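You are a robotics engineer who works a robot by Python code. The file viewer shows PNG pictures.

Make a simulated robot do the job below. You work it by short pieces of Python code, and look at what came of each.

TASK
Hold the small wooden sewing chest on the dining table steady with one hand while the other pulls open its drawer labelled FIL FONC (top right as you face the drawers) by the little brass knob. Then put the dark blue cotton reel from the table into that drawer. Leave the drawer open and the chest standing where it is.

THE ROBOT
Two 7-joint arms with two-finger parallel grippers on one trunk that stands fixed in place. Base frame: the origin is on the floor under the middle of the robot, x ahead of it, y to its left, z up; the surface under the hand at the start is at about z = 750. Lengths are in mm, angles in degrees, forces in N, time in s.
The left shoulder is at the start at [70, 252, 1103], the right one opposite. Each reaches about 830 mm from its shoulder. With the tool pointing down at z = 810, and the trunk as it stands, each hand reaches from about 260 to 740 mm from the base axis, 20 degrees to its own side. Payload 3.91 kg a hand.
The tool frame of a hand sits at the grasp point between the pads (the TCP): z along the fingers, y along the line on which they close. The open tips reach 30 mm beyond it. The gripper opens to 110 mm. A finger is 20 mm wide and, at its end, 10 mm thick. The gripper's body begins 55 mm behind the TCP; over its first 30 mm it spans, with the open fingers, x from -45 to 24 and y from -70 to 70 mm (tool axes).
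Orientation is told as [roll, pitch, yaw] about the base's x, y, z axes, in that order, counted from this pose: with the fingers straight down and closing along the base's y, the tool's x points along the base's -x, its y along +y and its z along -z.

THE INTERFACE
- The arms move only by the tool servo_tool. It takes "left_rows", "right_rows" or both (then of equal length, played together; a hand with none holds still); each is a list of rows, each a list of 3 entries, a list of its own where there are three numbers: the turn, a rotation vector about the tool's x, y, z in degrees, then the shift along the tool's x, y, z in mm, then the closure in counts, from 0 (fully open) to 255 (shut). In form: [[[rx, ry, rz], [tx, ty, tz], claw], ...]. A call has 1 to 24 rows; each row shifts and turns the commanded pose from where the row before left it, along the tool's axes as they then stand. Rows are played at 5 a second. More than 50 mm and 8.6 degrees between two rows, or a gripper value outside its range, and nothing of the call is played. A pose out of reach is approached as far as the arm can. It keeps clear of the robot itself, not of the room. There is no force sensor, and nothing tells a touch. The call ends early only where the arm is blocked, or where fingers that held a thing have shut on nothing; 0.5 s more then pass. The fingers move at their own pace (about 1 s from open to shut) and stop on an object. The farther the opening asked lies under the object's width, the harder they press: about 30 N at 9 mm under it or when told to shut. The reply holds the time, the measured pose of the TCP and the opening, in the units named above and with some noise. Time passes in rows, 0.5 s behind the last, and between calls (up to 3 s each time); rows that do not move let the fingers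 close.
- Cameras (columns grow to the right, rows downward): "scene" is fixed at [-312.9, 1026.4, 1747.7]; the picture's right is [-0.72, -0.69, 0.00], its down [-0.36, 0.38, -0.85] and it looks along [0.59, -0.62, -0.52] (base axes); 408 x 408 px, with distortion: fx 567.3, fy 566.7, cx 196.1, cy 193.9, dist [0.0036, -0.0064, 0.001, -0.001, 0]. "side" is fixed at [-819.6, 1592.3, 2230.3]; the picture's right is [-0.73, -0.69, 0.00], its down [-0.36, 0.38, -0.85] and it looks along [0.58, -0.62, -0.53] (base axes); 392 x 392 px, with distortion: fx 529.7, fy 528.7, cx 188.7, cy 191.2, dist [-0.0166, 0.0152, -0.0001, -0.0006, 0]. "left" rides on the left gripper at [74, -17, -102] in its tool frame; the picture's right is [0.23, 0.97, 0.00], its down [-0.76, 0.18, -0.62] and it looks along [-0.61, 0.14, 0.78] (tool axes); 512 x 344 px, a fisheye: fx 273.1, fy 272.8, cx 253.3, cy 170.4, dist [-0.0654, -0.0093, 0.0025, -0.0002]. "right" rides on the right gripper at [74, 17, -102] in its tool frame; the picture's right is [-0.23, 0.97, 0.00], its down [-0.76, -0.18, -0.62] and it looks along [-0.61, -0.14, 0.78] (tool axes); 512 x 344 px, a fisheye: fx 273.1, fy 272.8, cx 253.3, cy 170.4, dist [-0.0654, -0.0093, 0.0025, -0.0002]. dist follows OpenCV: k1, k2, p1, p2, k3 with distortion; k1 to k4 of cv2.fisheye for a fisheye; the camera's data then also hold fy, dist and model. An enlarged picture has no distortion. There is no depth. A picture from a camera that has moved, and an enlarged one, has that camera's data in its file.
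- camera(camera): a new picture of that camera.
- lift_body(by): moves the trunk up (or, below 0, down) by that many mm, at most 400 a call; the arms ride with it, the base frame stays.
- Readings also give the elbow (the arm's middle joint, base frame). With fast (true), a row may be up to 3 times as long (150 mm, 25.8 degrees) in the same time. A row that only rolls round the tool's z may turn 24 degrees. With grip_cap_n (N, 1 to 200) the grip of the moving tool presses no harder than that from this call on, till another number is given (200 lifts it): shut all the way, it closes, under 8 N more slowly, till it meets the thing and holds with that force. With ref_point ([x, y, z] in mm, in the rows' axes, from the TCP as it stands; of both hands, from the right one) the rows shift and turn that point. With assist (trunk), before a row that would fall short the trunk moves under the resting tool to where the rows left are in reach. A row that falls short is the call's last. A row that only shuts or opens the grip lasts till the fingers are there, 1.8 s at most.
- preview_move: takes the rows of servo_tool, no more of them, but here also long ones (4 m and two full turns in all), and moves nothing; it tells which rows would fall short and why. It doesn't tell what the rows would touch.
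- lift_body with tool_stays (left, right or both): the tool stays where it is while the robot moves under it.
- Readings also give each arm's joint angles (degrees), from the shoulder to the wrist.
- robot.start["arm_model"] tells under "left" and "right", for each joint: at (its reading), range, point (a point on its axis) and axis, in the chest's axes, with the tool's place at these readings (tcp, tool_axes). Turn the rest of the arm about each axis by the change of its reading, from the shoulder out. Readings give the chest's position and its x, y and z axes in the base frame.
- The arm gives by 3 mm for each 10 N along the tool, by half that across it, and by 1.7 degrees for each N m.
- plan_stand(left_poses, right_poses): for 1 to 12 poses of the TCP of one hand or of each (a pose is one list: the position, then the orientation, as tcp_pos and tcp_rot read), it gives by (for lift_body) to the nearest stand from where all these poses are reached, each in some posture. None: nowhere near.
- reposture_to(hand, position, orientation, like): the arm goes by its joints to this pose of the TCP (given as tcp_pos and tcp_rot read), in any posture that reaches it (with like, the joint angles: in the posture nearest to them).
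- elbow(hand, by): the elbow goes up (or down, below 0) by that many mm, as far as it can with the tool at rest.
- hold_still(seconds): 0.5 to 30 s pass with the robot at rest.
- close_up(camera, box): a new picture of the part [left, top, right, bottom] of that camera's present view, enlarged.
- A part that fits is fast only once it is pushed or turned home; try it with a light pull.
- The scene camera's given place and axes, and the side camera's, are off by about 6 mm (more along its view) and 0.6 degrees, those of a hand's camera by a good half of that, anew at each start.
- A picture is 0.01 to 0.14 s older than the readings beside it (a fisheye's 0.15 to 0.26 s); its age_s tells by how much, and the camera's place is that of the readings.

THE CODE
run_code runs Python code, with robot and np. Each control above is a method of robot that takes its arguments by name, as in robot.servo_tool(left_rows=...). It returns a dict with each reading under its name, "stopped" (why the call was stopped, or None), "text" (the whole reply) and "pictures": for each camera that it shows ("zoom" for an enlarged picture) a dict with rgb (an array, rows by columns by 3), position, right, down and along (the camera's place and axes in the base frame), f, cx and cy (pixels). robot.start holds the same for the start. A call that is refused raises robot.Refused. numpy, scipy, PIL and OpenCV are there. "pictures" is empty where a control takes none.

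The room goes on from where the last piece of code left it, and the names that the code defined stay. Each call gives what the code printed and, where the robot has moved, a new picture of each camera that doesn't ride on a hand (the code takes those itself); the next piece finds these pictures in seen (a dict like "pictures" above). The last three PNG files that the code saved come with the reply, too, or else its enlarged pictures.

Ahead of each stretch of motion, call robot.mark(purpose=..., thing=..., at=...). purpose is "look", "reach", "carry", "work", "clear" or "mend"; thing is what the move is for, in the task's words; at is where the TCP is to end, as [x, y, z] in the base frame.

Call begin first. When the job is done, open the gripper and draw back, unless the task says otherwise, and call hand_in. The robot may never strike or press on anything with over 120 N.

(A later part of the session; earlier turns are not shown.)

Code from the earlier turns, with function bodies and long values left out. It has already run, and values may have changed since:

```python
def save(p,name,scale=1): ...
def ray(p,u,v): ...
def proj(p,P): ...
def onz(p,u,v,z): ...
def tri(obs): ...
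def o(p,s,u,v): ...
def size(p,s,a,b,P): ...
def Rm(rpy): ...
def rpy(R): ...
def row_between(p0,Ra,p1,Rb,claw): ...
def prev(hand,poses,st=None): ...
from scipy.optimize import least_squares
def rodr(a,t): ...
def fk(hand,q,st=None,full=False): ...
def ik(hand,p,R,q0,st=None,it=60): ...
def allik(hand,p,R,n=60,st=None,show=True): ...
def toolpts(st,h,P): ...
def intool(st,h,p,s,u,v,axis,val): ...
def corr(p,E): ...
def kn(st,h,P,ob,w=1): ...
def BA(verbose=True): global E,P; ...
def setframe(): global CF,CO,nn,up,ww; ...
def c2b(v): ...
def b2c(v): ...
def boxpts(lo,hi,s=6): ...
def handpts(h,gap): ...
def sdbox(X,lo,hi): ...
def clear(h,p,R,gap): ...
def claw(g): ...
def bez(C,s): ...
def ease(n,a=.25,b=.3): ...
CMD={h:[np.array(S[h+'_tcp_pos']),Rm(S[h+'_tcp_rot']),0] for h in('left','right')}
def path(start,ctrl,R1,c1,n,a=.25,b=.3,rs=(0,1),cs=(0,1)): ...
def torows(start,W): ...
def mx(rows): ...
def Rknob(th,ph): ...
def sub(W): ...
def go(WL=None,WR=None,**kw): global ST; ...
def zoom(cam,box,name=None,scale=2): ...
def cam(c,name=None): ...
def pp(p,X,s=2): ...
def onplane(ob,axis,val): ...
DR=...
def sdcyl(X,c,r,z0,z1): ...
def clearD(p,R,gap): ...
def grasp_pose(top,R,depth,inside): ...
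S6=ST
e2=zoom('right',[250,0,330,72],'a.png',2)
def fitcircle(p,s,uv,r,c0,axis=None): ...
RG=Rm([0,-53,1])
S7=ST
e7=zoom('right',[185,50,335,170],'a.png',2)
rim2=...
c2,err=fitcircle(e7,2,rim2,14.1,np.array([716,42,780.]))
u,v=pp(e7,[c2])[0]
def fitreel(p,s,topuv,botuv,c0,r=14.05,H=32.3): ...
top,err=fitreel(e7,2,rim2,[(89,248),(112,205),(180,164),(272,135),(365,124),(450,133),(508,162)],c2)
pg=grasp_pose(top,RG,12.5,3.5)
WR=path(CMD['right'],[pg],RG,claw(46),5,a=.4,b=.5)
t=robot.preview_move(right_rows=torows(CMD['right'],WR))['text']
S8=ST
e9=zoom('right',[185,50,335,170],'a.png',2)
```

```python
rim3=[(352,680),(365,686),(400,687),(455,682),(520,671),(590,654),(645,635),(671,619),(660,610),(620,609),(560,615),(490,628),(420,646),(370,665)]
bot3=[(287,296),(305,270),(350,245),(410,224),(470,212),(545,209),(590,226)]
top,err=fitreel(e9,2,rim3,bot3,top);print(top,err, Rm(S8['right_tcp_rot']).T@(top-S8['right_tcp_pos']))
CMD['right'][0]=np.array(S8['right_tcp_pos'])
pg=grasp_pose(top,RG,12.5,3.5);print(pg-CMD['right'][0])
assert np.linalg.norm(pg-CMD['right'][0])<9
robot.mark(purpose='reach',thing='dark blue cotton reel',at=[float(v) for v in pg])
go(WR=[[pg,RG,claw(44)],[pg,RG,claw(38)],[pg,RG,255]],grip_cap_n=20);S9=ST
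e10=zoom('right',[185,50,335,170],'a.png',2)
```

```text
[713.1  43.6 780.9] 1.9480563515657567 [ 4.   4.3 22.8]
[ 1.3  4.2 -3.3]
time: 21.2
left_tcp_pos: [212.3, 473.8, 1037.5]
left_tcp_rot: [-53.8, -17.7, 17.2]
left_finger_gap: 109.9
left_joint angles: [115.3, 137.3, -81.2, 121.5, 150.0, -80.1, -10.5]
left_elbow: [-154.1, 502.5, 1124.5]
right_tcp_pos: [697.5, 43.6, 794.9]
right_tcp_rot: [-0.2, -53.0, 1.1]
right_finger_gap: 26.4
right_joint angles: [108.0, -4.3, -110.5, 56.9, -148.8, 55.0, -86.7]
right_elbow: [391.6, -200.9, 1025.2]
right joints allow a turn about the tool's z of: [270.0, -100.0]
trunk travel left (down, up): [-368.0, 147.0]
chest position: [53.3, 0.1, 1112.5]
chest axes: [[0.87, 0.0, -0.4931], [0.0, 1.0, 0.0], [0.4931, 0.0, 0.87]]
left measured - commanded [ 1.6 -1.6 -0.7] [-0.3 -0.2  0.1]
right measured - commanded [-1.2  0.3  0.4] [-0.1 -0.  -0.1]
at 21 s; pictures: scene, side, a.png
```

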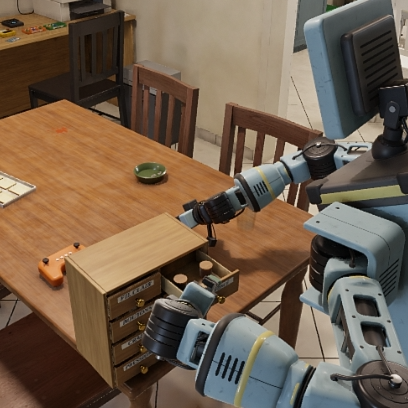

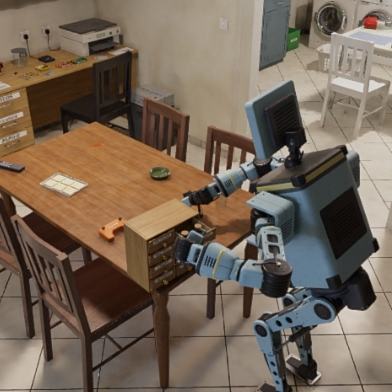

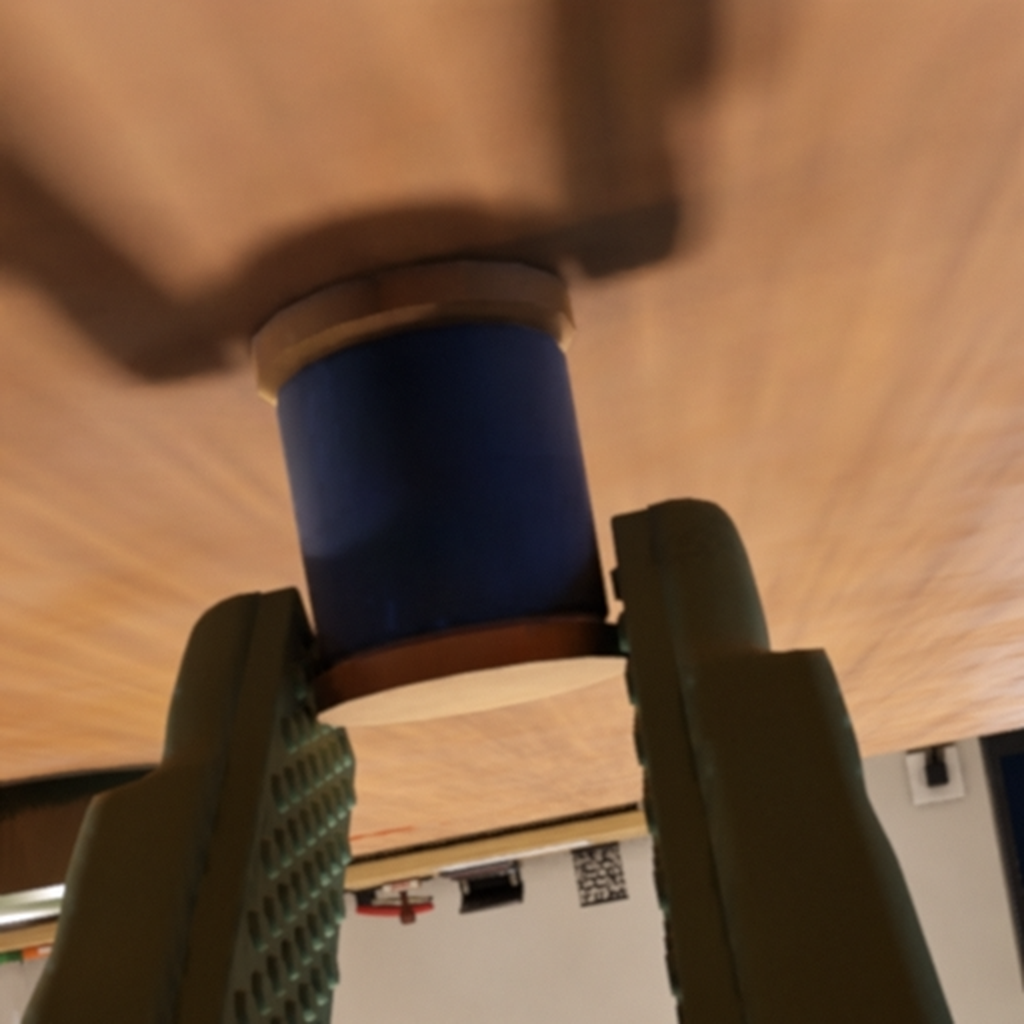

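```python
robot.mark(purpose='carry',thing='dark blue cotton reel',at=[float(v) for v in pg+[0,0,110]])
ST=S10=robot.lift_body(by=110);print(ST['text'])
for h in CMD: CMD[h][0]=np.array(ST[h+'_tcp_pos']);CMD[h][1]=Rm(ST[h+'_tcp_rot'])
e11=zoom('right',[185,50,335,170],'a.png',2)
L4=cam('left','b.png')
```

```text
time: 23.1
left_tcp_pos: [212.2, 474.3, 1146.4]
left_tcp_rot: [-53.6, -17.4, 17.0]
left_finger_gap: 109.9
left_joint angles: [96.6, 131.1, -81.7, 119.5, 150.4, -74.1, -12.2]
left_elbow: [-158.0, 521.0, 1261.6]
right_tcp_pos: [697.5, 43.5, 903.5]
right_tcp_rot: [-0.2, -53.0, 1.0]
right_finger_gap: 26.4
right_joint angles: [92.5, -12.3, -116.3, 36.5, -139.6, 43.2, -93.1]
right_elbow: [340.0, -156.8, 1138.3]
trunk travel left (down, up): [-478.0, 37.0]
chest position: [13.9, -0.3, 1228.2]
chest axes: [[0.9628, 0.0, -0.2701], [0.0, 1.0, 0.0], [0.2701, 0.0, 0.9628]]
at 23 s; pictures: scene, side, a.png, b.png
```

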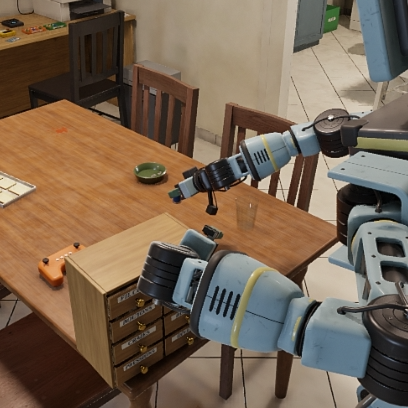

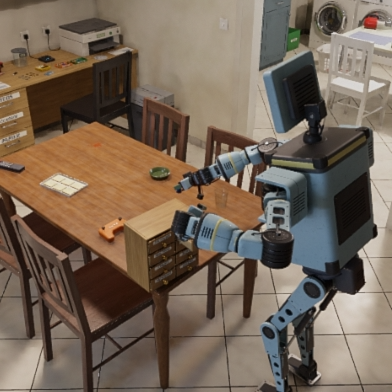

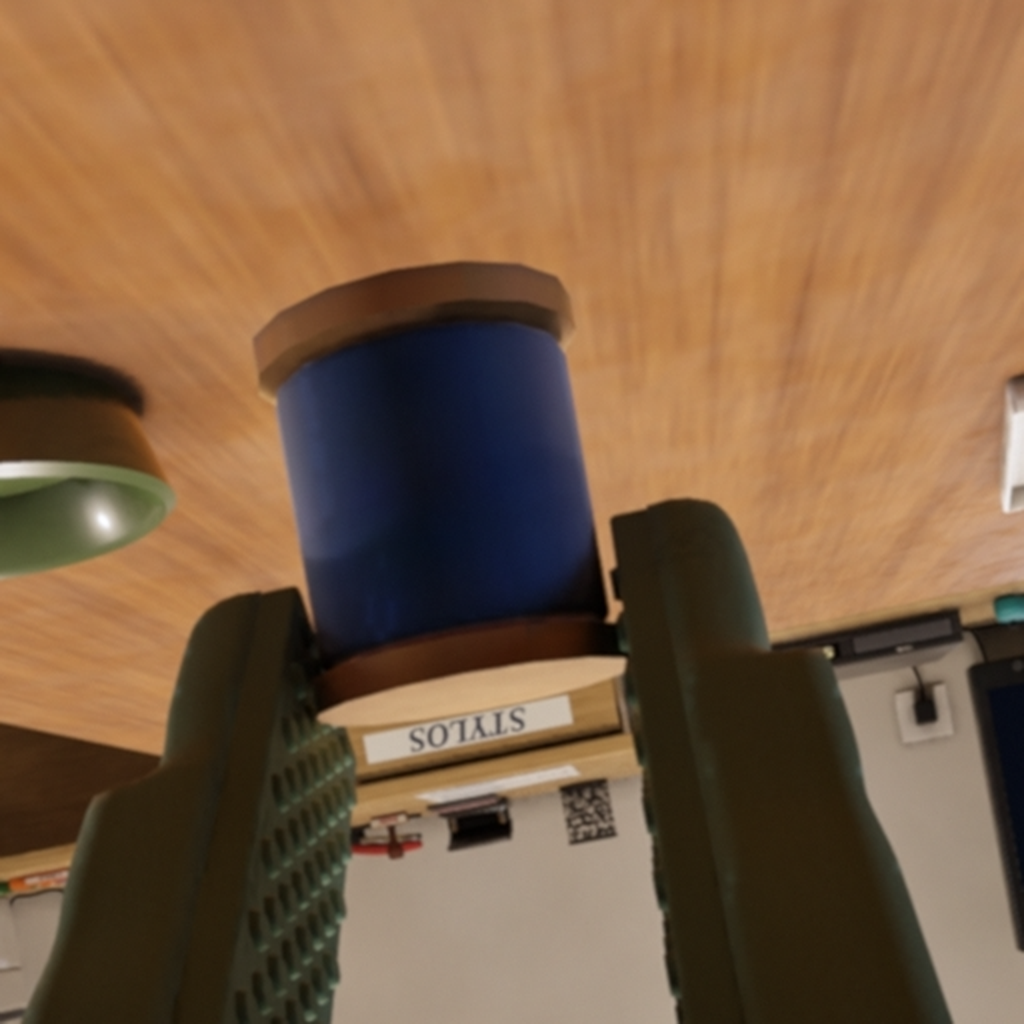

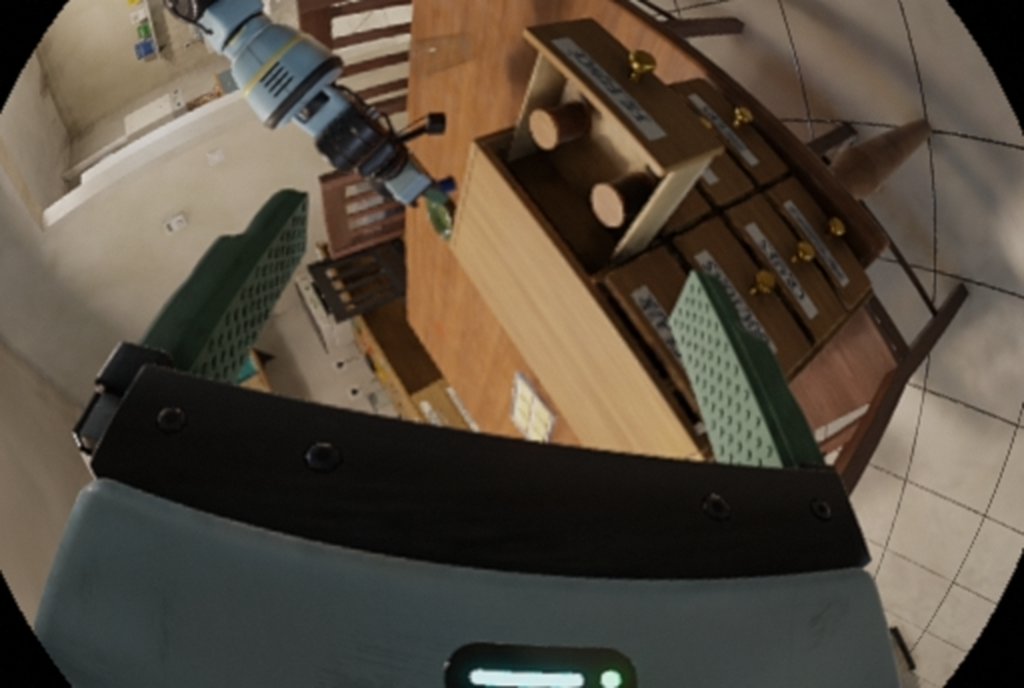

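```python
rim4=[(317,718),(335,725),(370,725),(430,718),(500,705),(570,688),(615,672),(610,656),(560,658),(480,671),(400,688),(340,707)]
bot4=[(252,341),(275,316),(320,293),(380,272),(440,262),(500,261),(550,272)]
tp,err=fitreel(e11,2,rim4,bot4,top+[0,0,109]);RIN=CMD['right'][1].T@(tp-CMD['right'][0]);print(tp,err,'in tool',RIN)
AX=CMD['right'][1].T@up
REELS={'A':[-31.8,34.2],'B':[-31.7,104.1]};RT=988.7
DR['panel']=([-105,5,946],[-97.5,133,1002.5]);DR['fwall']=([-98,9,952],[-93.5,128,988])
def dropplan(pitch,yaw,n0,w0,dz=1.0,h=54):
    RD=Rm([0,pitch,yaw]);pd=c2b([n0,w0,RT+dz])-RD@RIN;pa=pd+[0,-4,h]
    W=path(CMD['right'],[[600,60,1010],[350,190,1100],pa],RD,255,18,rs=(0,.95))
    return RD,pd,pa,W
for pitch,yaw,w0 in ((-53,85,68),(-53,85,64),(-55,85,68),(-55,85,66),(-56,85,68),(-57,85,70),(-57,85,68),(-55,88,68)):
    RD,pd,pa,W=dropplan(pitch,yaw,-63,w0)
    rows=torows(CMD['right'],W+[[pa*.5+pd*.5+[0,2,0],RD,255],[pd,RD,255]])
    print(pitch,yaw,w0,pd,'wrist',pd-190*RD[:,2],mx(rows),clearD(pd,RD,34));print('      ',robot.preview_move(right_rows=rows)['text'])
e12=zoom('left',[230,0,370,145],'a.png',2)
```

```text
[715.8  41.9 888.7] 1.659460038347945 in tool [ 0.8 -1.8 23.5]
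-53 85 68 [ 302.   337.4 1004.5] wrist [ 288.7  186.2 1118.8] (np.float64(6.8), np.float64(46.3)) {'case': 12.6, 'panel': 1.8, 'fwall': 1.6, 'rwall': 25.4, 'lwall': 45.1, 'A': 4.3, 'B': 12.3}
       right hand would fall short: row 19 (row 19: the arm would meet the robot's body; short by 8.0 mm and 0.0 degrees; another posture of the arm reaches the last pose; with assist the robot looks for a place from which the rows are in reach)
-53 85 64 [ 301.6  333.4 1004.5] wrist [ 288.3  182.2 1118.8] (np.float64(6.8), np.float64(46.2)) {'case': 14.8, 'panel': 1.8, 'fwall': 1.6, 'rwall': 23.0, 'lwall': 49.1, 'A': 2.2, 'B': 15.8}
       every row is in reach
-55 85 68 [ 301.9  336.9 1003.8] wrist [ 288.3  181.8 1112.8] (np.float64(6.8), np.float64(46.3)) {'case': 12.4, 'panel': 1.8, 'fwall': 1.6, 'rwall': 23.9, 'lwall': 45.3, 'A': 3.7, 'B': 12.6}
       every row is in reach
-55 85 66 [ 301.7  334.9 1003.8] wrist [ 288.2  179.8 1112.8] (np.float64(6.8), np.float64(46.2)) {'case': 13.3, 'panel': 1.8, 'fwall': 1.6, 'rwall': 22.8, 'lwall': 47.3, 'A': 2.5, 'B': 14.3}
       every row is in reach
-56 85 68 [ 301.9  336.6 1003.5] wrist [ 288.2  179.7 1109.8] (np.float64(6.8), np.float64(46.3)) {'case': 12.1, 'panel': 1.8, 'fwall': 1.6, 'rwall': 23.1, 'lwall': 45.5, 'A': 3.4, 'B': 12.8}
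       every row is in reach
-57 85 70 [ 302.1  338.4 1003.2] wrist [ 288.2  179.6 1106.7] (np.float64(6.8), np.float64(46.3)) {'case': 11.2, 'panel': 1.8, 'fwall': 1.6, 'rwall': 23.4, 'lwall': 43.6, 'A': 4.2, 'B': 11.3}
       every row is in reach
-57 85 68 [ 301.9  336.4 1003.2] wrist [ 288.   177.6 1106.7] (np.float64(6.8), np.float64(46.3)) {'case': 12.1, 'panel': 1.8, 'fwall': 1.6, 'rwall': 22.3, 'lwall': 45.6, 'A': 3.1, 'B': 12.9}
       every row is in reach
-55 88 68 [ 302.9  336.7 1003.8] wrist [ 297.5  181.2 1112.8] (np.float64(7.0), np.float64(46.2)) {'case': 7.8, 'panel': 3.0, 'fwall': 1.4, 'rwall': 23.0, 'lwall': 44.1, 'A': 4.2, 'B': 11.7}
       every row is in reach
at 23 s; pictures: scene, side, a.png
```

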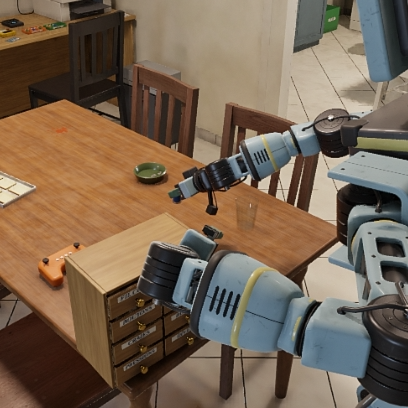

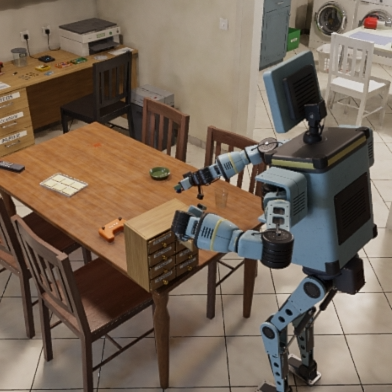

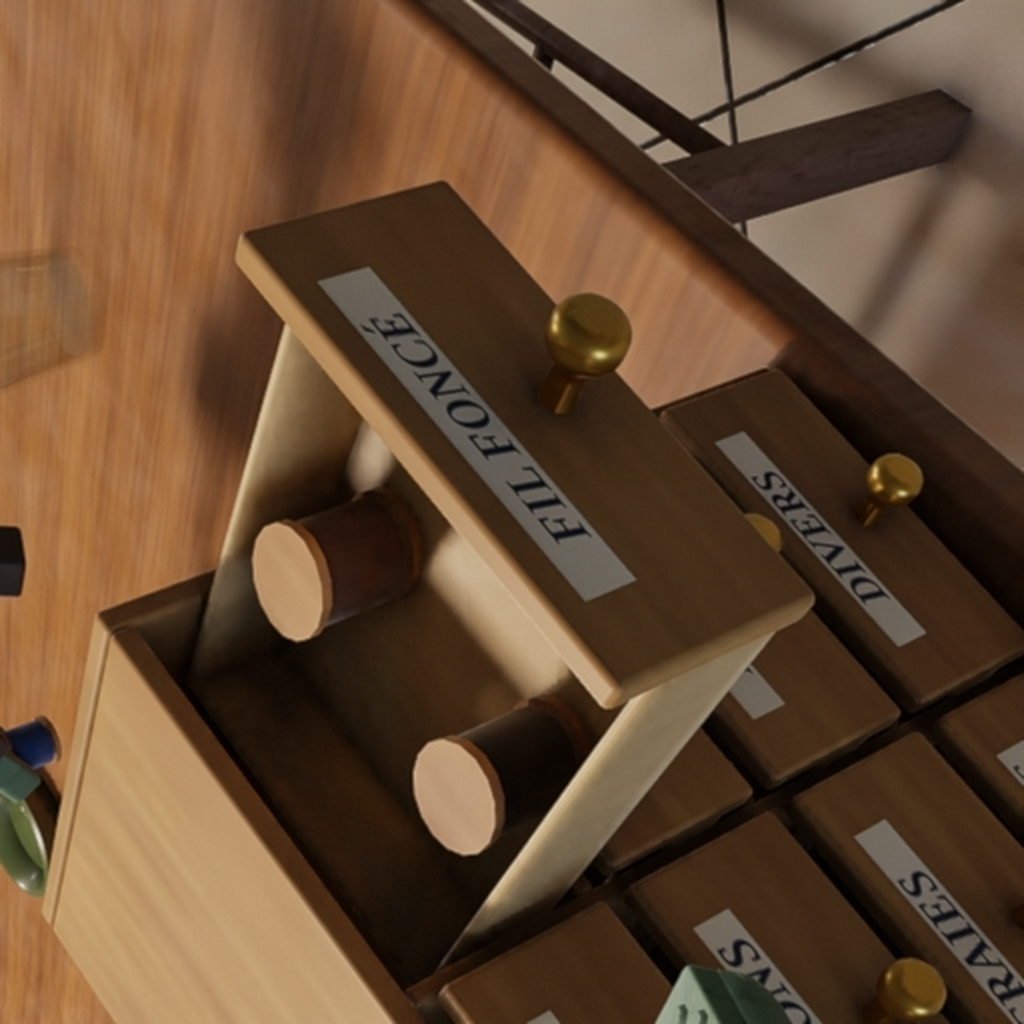

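```python
RIN=np.array([1.5,0,22.5])
for n0 in (-63,-61,-59,-57):
    RD,pd,pa,W=dropplan(-57,87,n0,71);print(n0,clearD(pd,RD,35))
RD,pd,pa,W=dropplan(-57,87,-60,71,h=48)
W=path(CMD['right'],[[600,50,1010],[335,180,1090],pa],RD,255,18,rs=(0,.95))
reelpts=lambda p,R: p+(RIN+np.array([np.cross(AX,[0,1,0])*14*np.cos(t)+np.array([0,14,0])*np.sin(t)-AX*32.3 for t in np.linspace(0,6.3,24)]))@R.T
worst=1e9
for b in W:
    d=clearD(b[0],b[1],28);Xc=b2c(reelpts(b[0],b[1]));dr=min(sdbox(Xc,*v).min() for v in DR.values());worst=min(worst,dr,min(d.values()))
    print(b[0],min(d,key=d.get),min(d.values()),'reel',round(dr))
t=robot.preview_move(right_rows=torows(CMD['right'],W+[[pa*.5+pd*.5+[0,2,0],RD,255],[pd,RD,255]]))['text'];print(t,mx(torows(CMD['right'],W)))
assert t=='every row is in reach' and worst>12
robot.mark(purpose='carry',thing='dark blue cotton reel, into drawer FIL FONC',at=[float(v) for v in pd])
go(WR=W);S11=ST
R4=cam('right','a.png')
f1=zoom('left',[200,0,370,150],'b.png',2)
f2=zoom('right',[120,0,380,170],'c.png',2)
```

```text
-63 {'case': 6.2, 'panel': 3.8, 'fwall': 2.7, 'rwall': 24.1, 'lwall': 40.5, 'A': 5.4, 'B': 8.3}
-61 {'case': 4.3, 'panel': 5.8, 'fwall': 4.7, 'rwall': 24.1, 'lwall': 40.5, 'A': 5.3, 'B': 8.1}
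-59 {'case': 2.6, 'panel': 7.8, 'fwall': 6.7, 'rwall': 24.1, 'lwall': 40.5, 'A': 5.3, 'B': 8.0}
-57 {'case': 1.7, 'panel': 9.8, 'fwall': 8.7, 'rwall': 24.1, 'lwall': 40.5, 'A': 5.2, 'B': 8.0}
[695.   43.7 906.2] case 184.2 reel 288
[687.   44.6 914.3] case 189.9 reel 282
[672.4  47.1 927.4] case 189.3 reel 269
[649.5  52.7 945.2] case 187.7 reel 249
[616.7  63.4 966.8] case 175.4 reel 220
[581.   77.6 986.9] case 159.3 reel 188
[ 543.5   95.2 1005. ] case 143.4 reel 155
[ 505.4  115.9 1021.1] case 114.0 reel 126
[ 467.6  139.4 1034.8] case 93.5 reel 102
[ 431.3  165.4 1045.9] case 73.8 reel 79
[ 397.6  193.8 1054.2] case 54.9 reel 52
[ 367.6  224.1 1059.3] case 36.4 reel 24
[ 342.2  256.3 1061.2] case 21.4 reel 2
[ 325.5  284.3 1060. ] case 21.0 reel 21
[ 315.7  306.7 1057.2] case 28.8 reel 27
[ 310.6  322.9 1054.2] panel 32.4 reel 28
[ 308.3  332.8 1052. ] panel 28.8 reel 25
[ 307.7  336.1 1051.2] panel 27.7 reel 24
every row is in reach (np.float64(6.9), np.float64(46.5))
Traceback (most recent call last):
  File "code35", line 13, in <module>
    assert t=='every row is in reach' and worst>12
           ^^^^^^^^^^^^^^^^^^^^^^^^^^^^^^^^^^^^^^^
AssertionError
at 23 s; pictures: scene, side
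```

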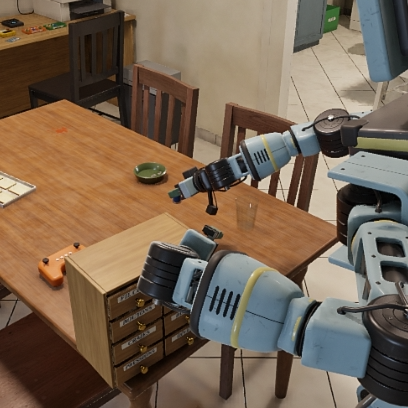

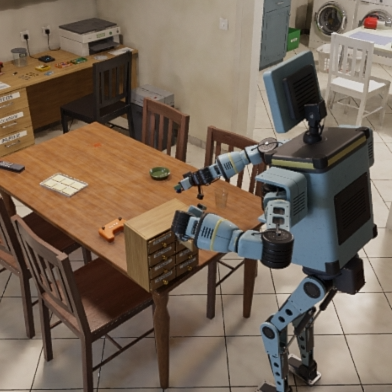

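```python
for yaw,n0 in ((85,-60),(84,-60),(83,-59),(82,-58)):
    RD,pd,pa,W=dropplan(-57,yaw,n0,71);print(yaw,n0,clearD(pd,RD,35))
RD,pd,pa,W=dropplan(-57,84,-60,71,h=48)
W=path(CMD['right'],[[590,45,1030],[295,150,1125],pa],RD,255,19,rs=(0,.95))
worst=1e9
for b in path(CMD['right'],[[590,45,1030],[295,150,1125],pa],RD,255,60,rs=(0,.95)):
    d=clearD(b[0],b[1],28);Xc=b2c(reelpts(b[0],b[1]));dr=min(sdbox(Xc,*v).min() for v in DR.values());worst=min(worst,dr,min(d.values()))
t=robot.preview_move(right_rows=torows(CMD['right'],W+[[pa*.5+pd*.5+[0,2,0],RD,255],[pd,RD,255]]))['text'];print(t,worst,mx(torows(CMD['right'],W)))
assert t=='every row is in reach' and worst>18
robot.mark(purpose='carry',thing='dark blue cotton reel, into drawer FIL FONC',at=[float(v) for v in pd])
go(WR=W);S11=ST
R4=cam('right','a.png')
f1=zoom('left',[200,0,370,150],'b.png',2)
f2=zoom('right',[120,0,380,170],'c.png',2)
```

```text
85 -60 {'case': 6.2, 'panel': 6.1, 'fwall': 6.0, 'rwall': 24.7, 'lwall': 41.4, 'A': 4.8, 'B': 8.8}
84 -60 {'case': 7.6, 'panel': 5.6, 'fwall': 5.9, 'rwall': 24.6, 'lwall': 41.3, 'A': 4.7, 'B': 9.3}
83 -59 {'case': 8.2, 'panel': 6.0, 'fwall': 6.6, 'rwall': 24.3, 'lwall': 40.8, 'A': 4.4, 'B': 9.7}
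82 -58 {'case': 8.9, 'panel': 6.4, 'fwall': 7.4, 'rwall': 24.0, 'lwall': 40.4, 'A': 4.1, 'B': 10.0}
every row is in reach 23.95226287039049 (np.float64(6.4), np.float64(45.9))
time: 28.3
left_tcp_pos: [211.0, 475.8, 1147.4]
left_tcp_rot: [-53.6, -17.6, 17.1]
left_finger_gap: 109.9
left_joint angles: [96.8, 131.4, -81.2, 119.6, 150.6, -74.3, -12.1]
left_elbow: [-163.2, 519.2, 1257.1]
right_tcp_pos: [307.7, 335.7, 1055.8]
right_tcp_rot: [0.3, -57.1, 83.7]
right_finger_gap: 26.4
right_joint angles: [104.1, -17.5, -99.7, 87.2, -127.4, 30.5, -136.0]
right_elbow: [337.5, -123.9, 1209.2]
right joints allow a turn about the tool's z of: [80.0, 0.0]
trunk travel left (down, up): [-478.0, 37.0]
chest position: [13.2, -0.3, 1228.4]
chest axes: [[0.9619, 0.0, -0.2736], [0.0, 1.0, -0.0001], [0.2736, 0.0001, 0.9619]]
left measured - commanded [-1.2  1.5  1. ] [ 0.1 -0.2  0.1]
right measured - commanded [ 1.  -0.5  4.6] [ 0.1  0.2 -0. ]
at 28 s; pictures: scene, side, a.png, b.png, c.png
```

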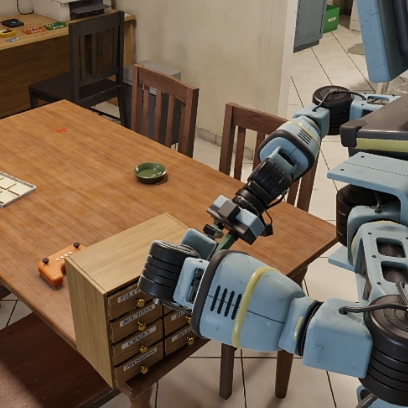

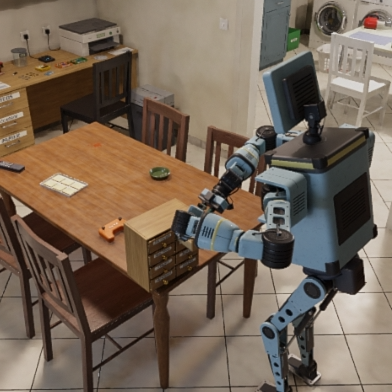

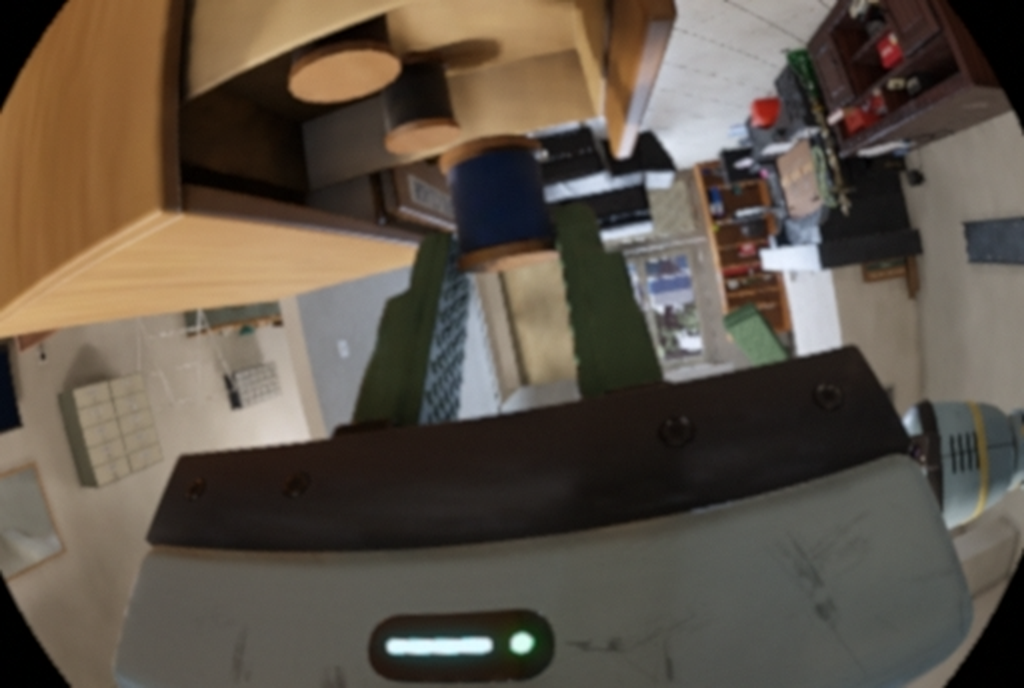

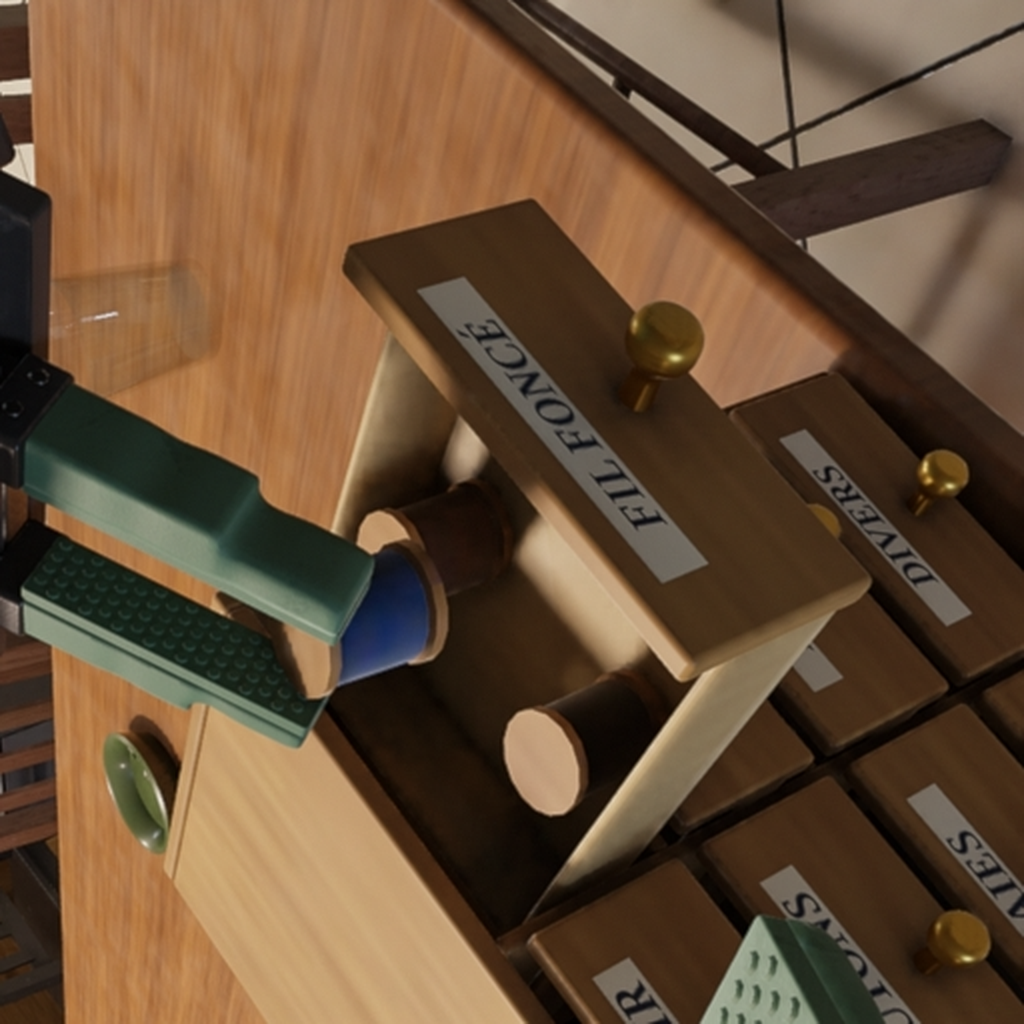

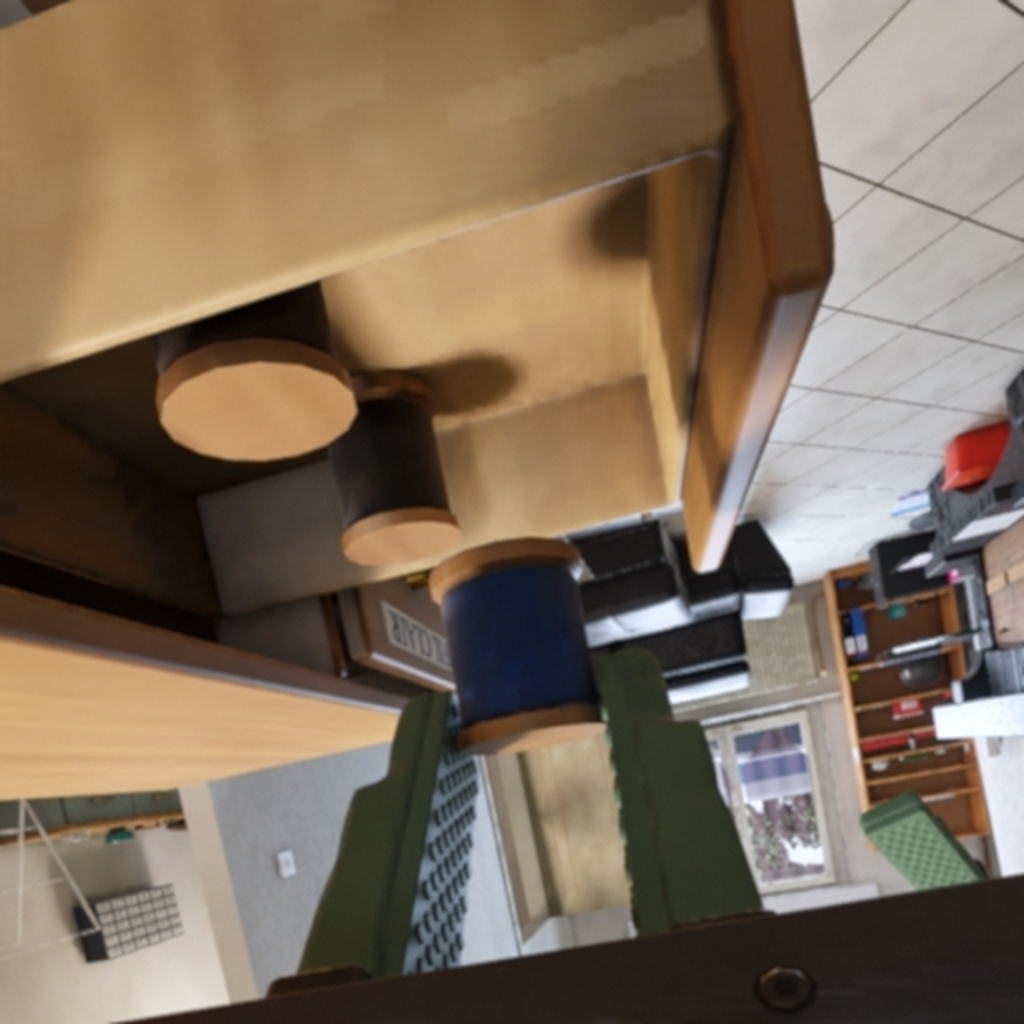

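```python
cA,eA=fitcircle(f2,2,[(160,420),(172,442),(205,457),(250,462),(300,455),(340,438),(357,410),(345,385),(305,365),(255,360),(205,370),(170,395)],14.05,c2b([-32,34,988.7]))
cB,eB=fitcircle(f2,2,[(342,550),(355,562),(385,566),(425,560),(452,548),(461,535),(445,523),(405,521),(365,531)],14.05,c2b([-32,104,988.7]))
print(b2c(cA),eA,b2c(cB),eB)
uA=pp(f2,[cA])[0];uB=pp(f2,[cB])[0]
print('A',onplane(o(f2,2,*uA),1,34.2),'B',onplane(o(f2,2,*uB),1,104.1))
X,r=tri([o(corr(f2,E),2,*uB),o(corr(f1,E),2,542,762)]);print('B tri',b2c(X),r)
print('floor corner',onplane(o(f2,2,645,374),1,125),'wall top',onplane(o(f2,2,668,503),1,125),'panel near',onplane(o(f2,2,772,295),1,5.3),'far',onplane(o(f2,2,695,573),1,133))
print('top FR',onplane(o(R4,2,168,213),1,0))
tcp=np.array(S11['right_tcp_pos']);Rc=Rm(S11['right_tcp_rot'])
print('held top',b2c(tcp+Rc@RIN),'cam in tool',Rc.T@(f2['position']-tcp),Rm(S10['right_tcp_rot']).T@(e11['position']-S10['right_tcp_pos']))
print(pp(f1,toolpts(S11,'right',[[10,-13.2,30],[-10,-13.2,30],[-10,13.2,30],[10,23.2,30]])))
```

```text
[-32.4  35.5 989.2] 2.47 [-32.7 102.8 989.5] 1.53
A [-32.9  34.2 989.9] B [-32.4 104.1 989.1]
B tri [-31.8 104.5 989.6] [0.8, 0.8]
floor corner [-95.2 125.  957.6] wall top [-95.2 125.  988.4] panel near [ -97.6    5.3 1007.6] far [ -99.4  133.  1004.7]
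top FR [  -3.6    0.  1019.1]
held top [ -58.6   66.6 1042.3] cam in tool [  75.3   17.6 -101.3] [  74.3   15.7 -100.8]
[[346.5 671.9]
 [313.9 730.7]
 [339.2 653.9]
 [385.5 558.4]]
at 28 s; pictures: none, as the robot has not moved
```

```python
REELS={'A':[-32.4,34.8],'B':[-32.2,104]};RT=989.4
DR['panel']=([-106,5,946],[-98,133,1006]);DR['fwall']=([-98,9,952],[-94.5,128,989]);DR['case']=([-1.5,0,750],[148,267,1018])
CMD['right'][0]=np.array(S11['right_tcp_pos'])
pd=c2b([-61,71,991.2])-RD@RIN;print(pd,clearD(pd,RD,36))
W=path(CMD['right'],[pd+[0,0,25],pd],RD,255,8,a=.25,b=.6)
t=robot.preview_move(right_rows=torows(CMD['right'],W))['text'];print(t)
assert t=='every row is in reach'
robot.mark(purpose='carry',thing='dark blue cotton reel, into drawer FIL FONC',at=[float(v) for v in pd])
go(WR=W);S12=ST
f3=zoom('left',[220,0,370,140],'a.png',2)
f4=zoom('right',[120,40,380,210],'b.png',2)
print('held top',b2c(np.array(ST['right_tcp_pos'])+Rm(ST['right_tcp_rot'])@RIN))
```

```text
[ 305.7  340.3 1004.7] {'case': 7.5, 'panel': 4.6, 'fwall': 5.4, 'rwall': 25.9, 'lwall': 41.6, 'A': 4.9, 'B': 9.5}
every row is in reach
time: 30.3
left_tcp_pos: [210.9, 475.7, 1147.2]
left_tcp_rot: [-53.6, -17.6, 17.1]
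left_finger_gap: 109.9
left_joint angles: [96.7, 131.3, -81.5, 119.6, 150.5, -74.2, -12.1]
left_elbow: [-161.2, 521.5, 1261.6]
right_tcp_pos: [304.6, 339.2, 1003.0]
right_tcp_rot: [0.3, -57.0, 83.7]
right_finger_gap: 26.4
right_joint angles: [94.3, -18.2, -101.2, 83.7, -133.9, 30.3, -138.7]
right_elbow: [330.4, -117.8, 1156.9]
right joints allow a turn about the tool's z of: [60.0, 0.0]
trunk travel left (down, up): [-478.0, 37.0]
chest position: [13.2, 0.4, 1228.6]
chest axes: [[0.9627, 0.0, -0.2704], [0.0, 1.0, 0.0], [0.2704, 0.0, 0.9627]]
left measured - commanded [-1.3  1.4  0.8] [ 0.1 -0.2  0.1]
right measured - commanded [-1.1 -1.1 -1.7] [ 0.   0.2 -0. ]
held top [-62.1  69.8 989.5]
at 30 s; pictures: scene, side, a.png, b.png
```

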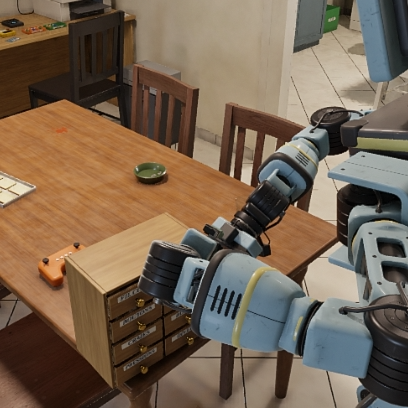

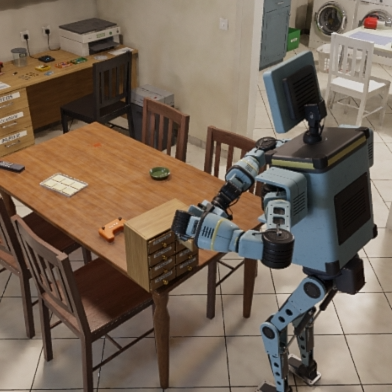

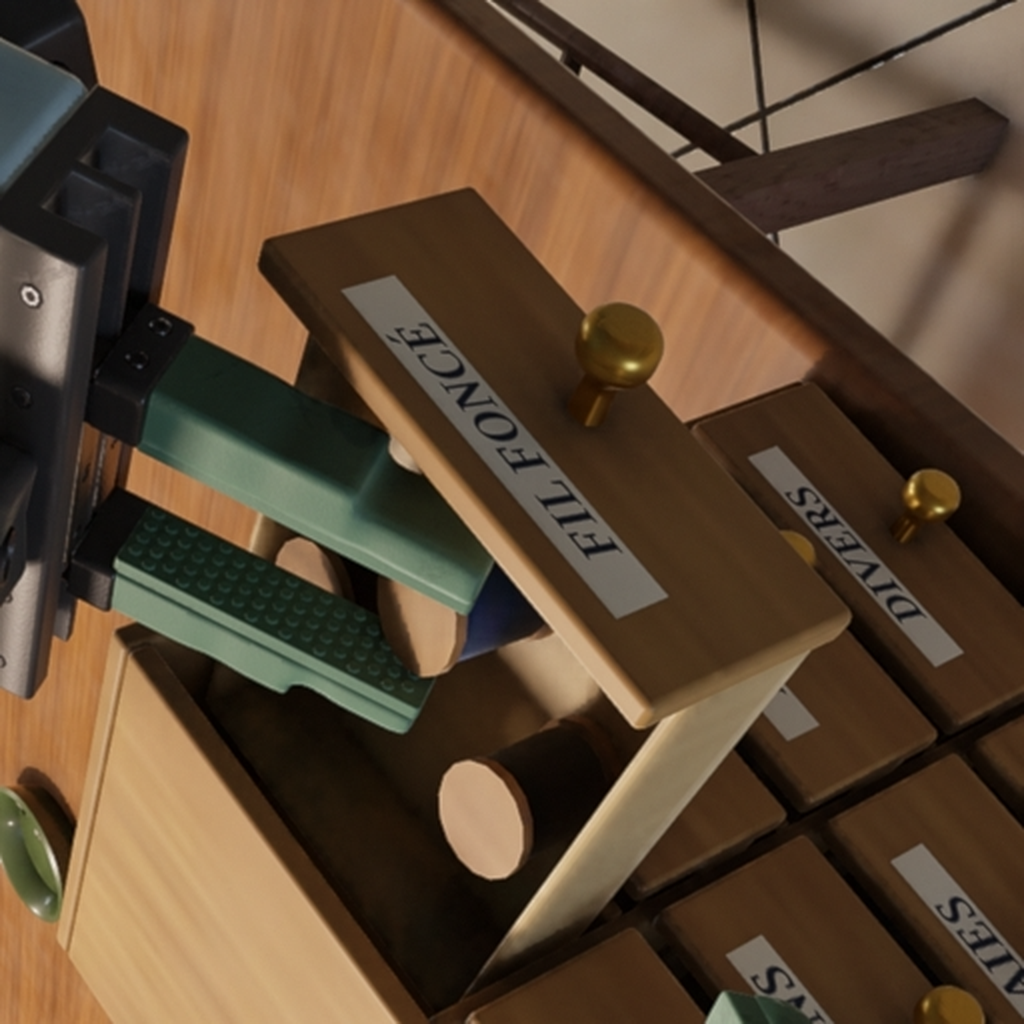

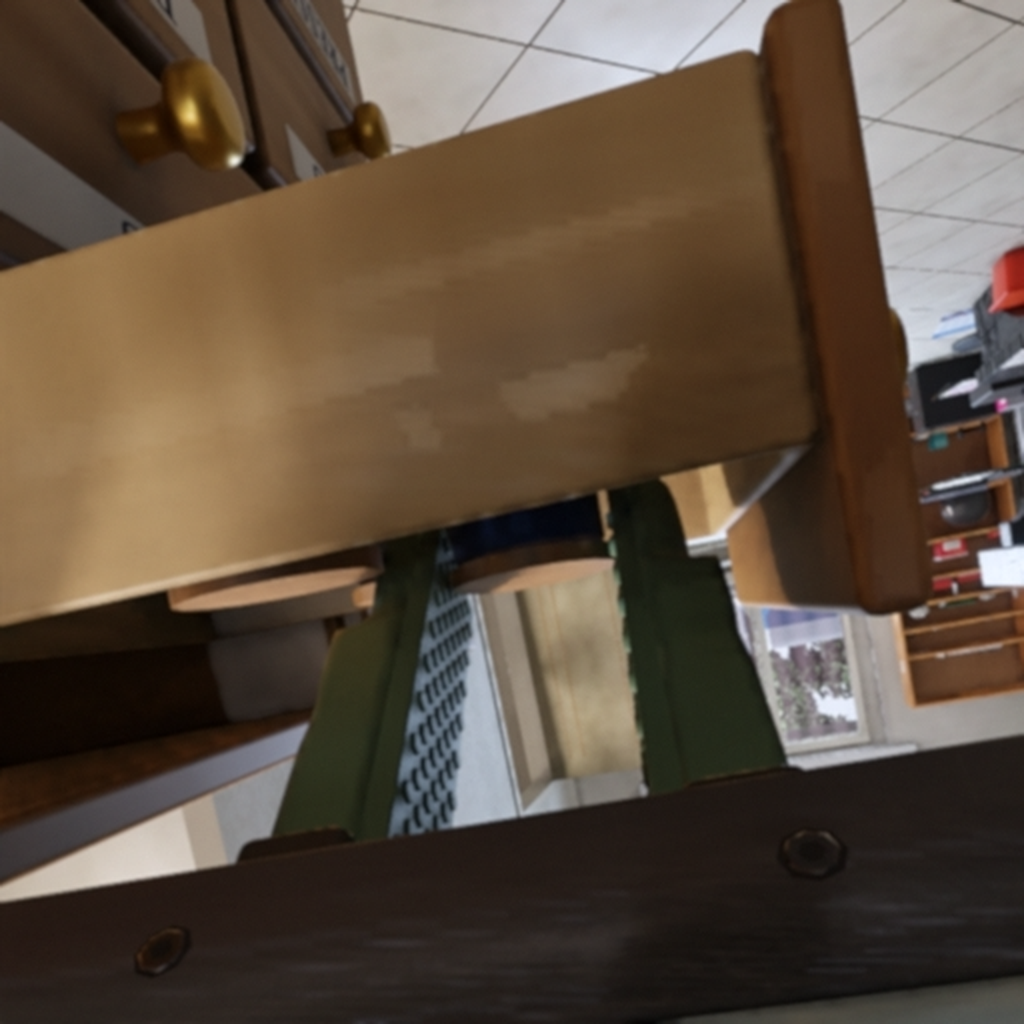

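```python
pe=pd+[-5,-120,110]
W=path([pd,RD,claw(35)],[pd+[0,-3,55],pd+[0,-30,95],pe],RD,0,11,a=.4,b=.3,cs=(.45,1))
t=robot.preview_move(right_rows=torows(CMD['right'],W))['text'];print(t)
for b in W:
    d=clearD(b[0],b[1],110*(1-b[2]/255));print(b[0],round(110*(1-b[2]/255)),min(d,key=d.get),min(d.values()))
assert t=='every row is in reach'
robot.mark(purpose='clear',thing='dark blue cotton reel in drawer FIL FONC',at=[float(v) for v in pe])
go(WR=[[pd,RD,claw(35)]])
f5=zoom('left',[220,0,370,140],'a.png',2)
assert 31<ST['right_finger_gap']<40
go(WR=W);S13=ST
f6=zoom('left',[220,0,370,140],'b.png',2)
f7=cam('right','c.png')
```

```text
every row is in reach
[ 305.7  340.1 1007.3] 35 panel 5.2
[ 305.7  339.4 1015. ] 35 panel 5.4
[ 305.7  337.4 1027.3] 35 panel 9.7
[ 305.7  332.8 1043.4] 35 panel 16.3
[ 305.4  323.3 1061.9] 35 panel 33.0
[ 305.   309.3 1078.2] 46 case 43.0
[ 304.2  290.1 1092.1] 65 case 51.3
[ 303.1  265.  1103.5] 84 case 61.0
[ 301.9  241.8 1110.4] 98 case 72.6
[ 301.1  225.9 1113.7] 107 case 82.6
[ 300.7  220.3 1114.7] 110 case 86.4
time: 30.9
left_tcp_pos: [211.0, 475.7, 1147.2]
left_tcp_rot: [-53.6, -17.6, 17.1]
left_finger_gap: 109.9
left_joint angles: [96.7, 131.3, -81.5, 119.6, 150.5, -74.2, -12.1]
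left_elbow: [-161.2, 521.5, 1261.6]
right_tcp_pos: [304.6, 339.2, 1003.0]
right_tcp_rot: [0.3, -57.0, 83.7]
right_finger_gap: 34.6
right_joint angles: [94.3, -18.2, -101.2, 83.6, -133.9, 30.3, -138.7]
right_elbow: [330.4, -117.8, 1156.9]
right joints allow a turn about the tool's z of: [60.0, 0.0]
trunk travel left (down, up): [-478.0, 37.0]
chest position: [13.3, 0.3, 1228.6]
chest axes: [[0.9627, 0.0, -0.2705], [0.0, 1.0, 0.0], [0.2705, 0.0, 0.9627]]
left measured - commanded [-1.2  1.4  0.8] [ 0.1 -0.2  0.1]
right measured - commanded [-1.1 -1.1 -1.7] [ 0.   0.2 -0. ]
time: 33.5
left_tcp_pos: [211.0, 475.7, 1147.2]
left_tcp_rot: [-53.6, -17.6, 17.1]
left_finger_gap: 109.9
left_joint angles: [96.7, 131.3, -81.5, 119.6, 150.5, -74.2, -12.1]
left_elbow: [-161.2, 521.5, 1261.6]
right_tcp_pos: [300.0, 218.6, 1114.3]
right_tcp_rot: [0.1, -57.2, 83.8]
right_finger_gap: 109.6
right_joint angles: [106.9, 2.6, -92.1, 113.8, -126.7, 39.7, -134.3]
right_elbow: [366.3, -234.8, 1228.5]
right joints allow a turn about the tool's z of: [200.0, -100.0]
trunk travel left (down, up): [-478.0, 37.0]
chest position: [13.2, 0.4, 1228.6]
chest axes: [[0.9627, 0.0, -0.2705], [0.0, 1.0, 0.0], [0.2705, 0.0, 0.9627]]
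left measured - commanded [-1.2  1.4  0.8] [ 0.1 -0.2  0.1]
right measured - commanded [-0.7 -1.7 -0.4] [ 0.2  0.  -0.1]
at 34 s; pictures: scene, side, a.png, b.png, c.png
```

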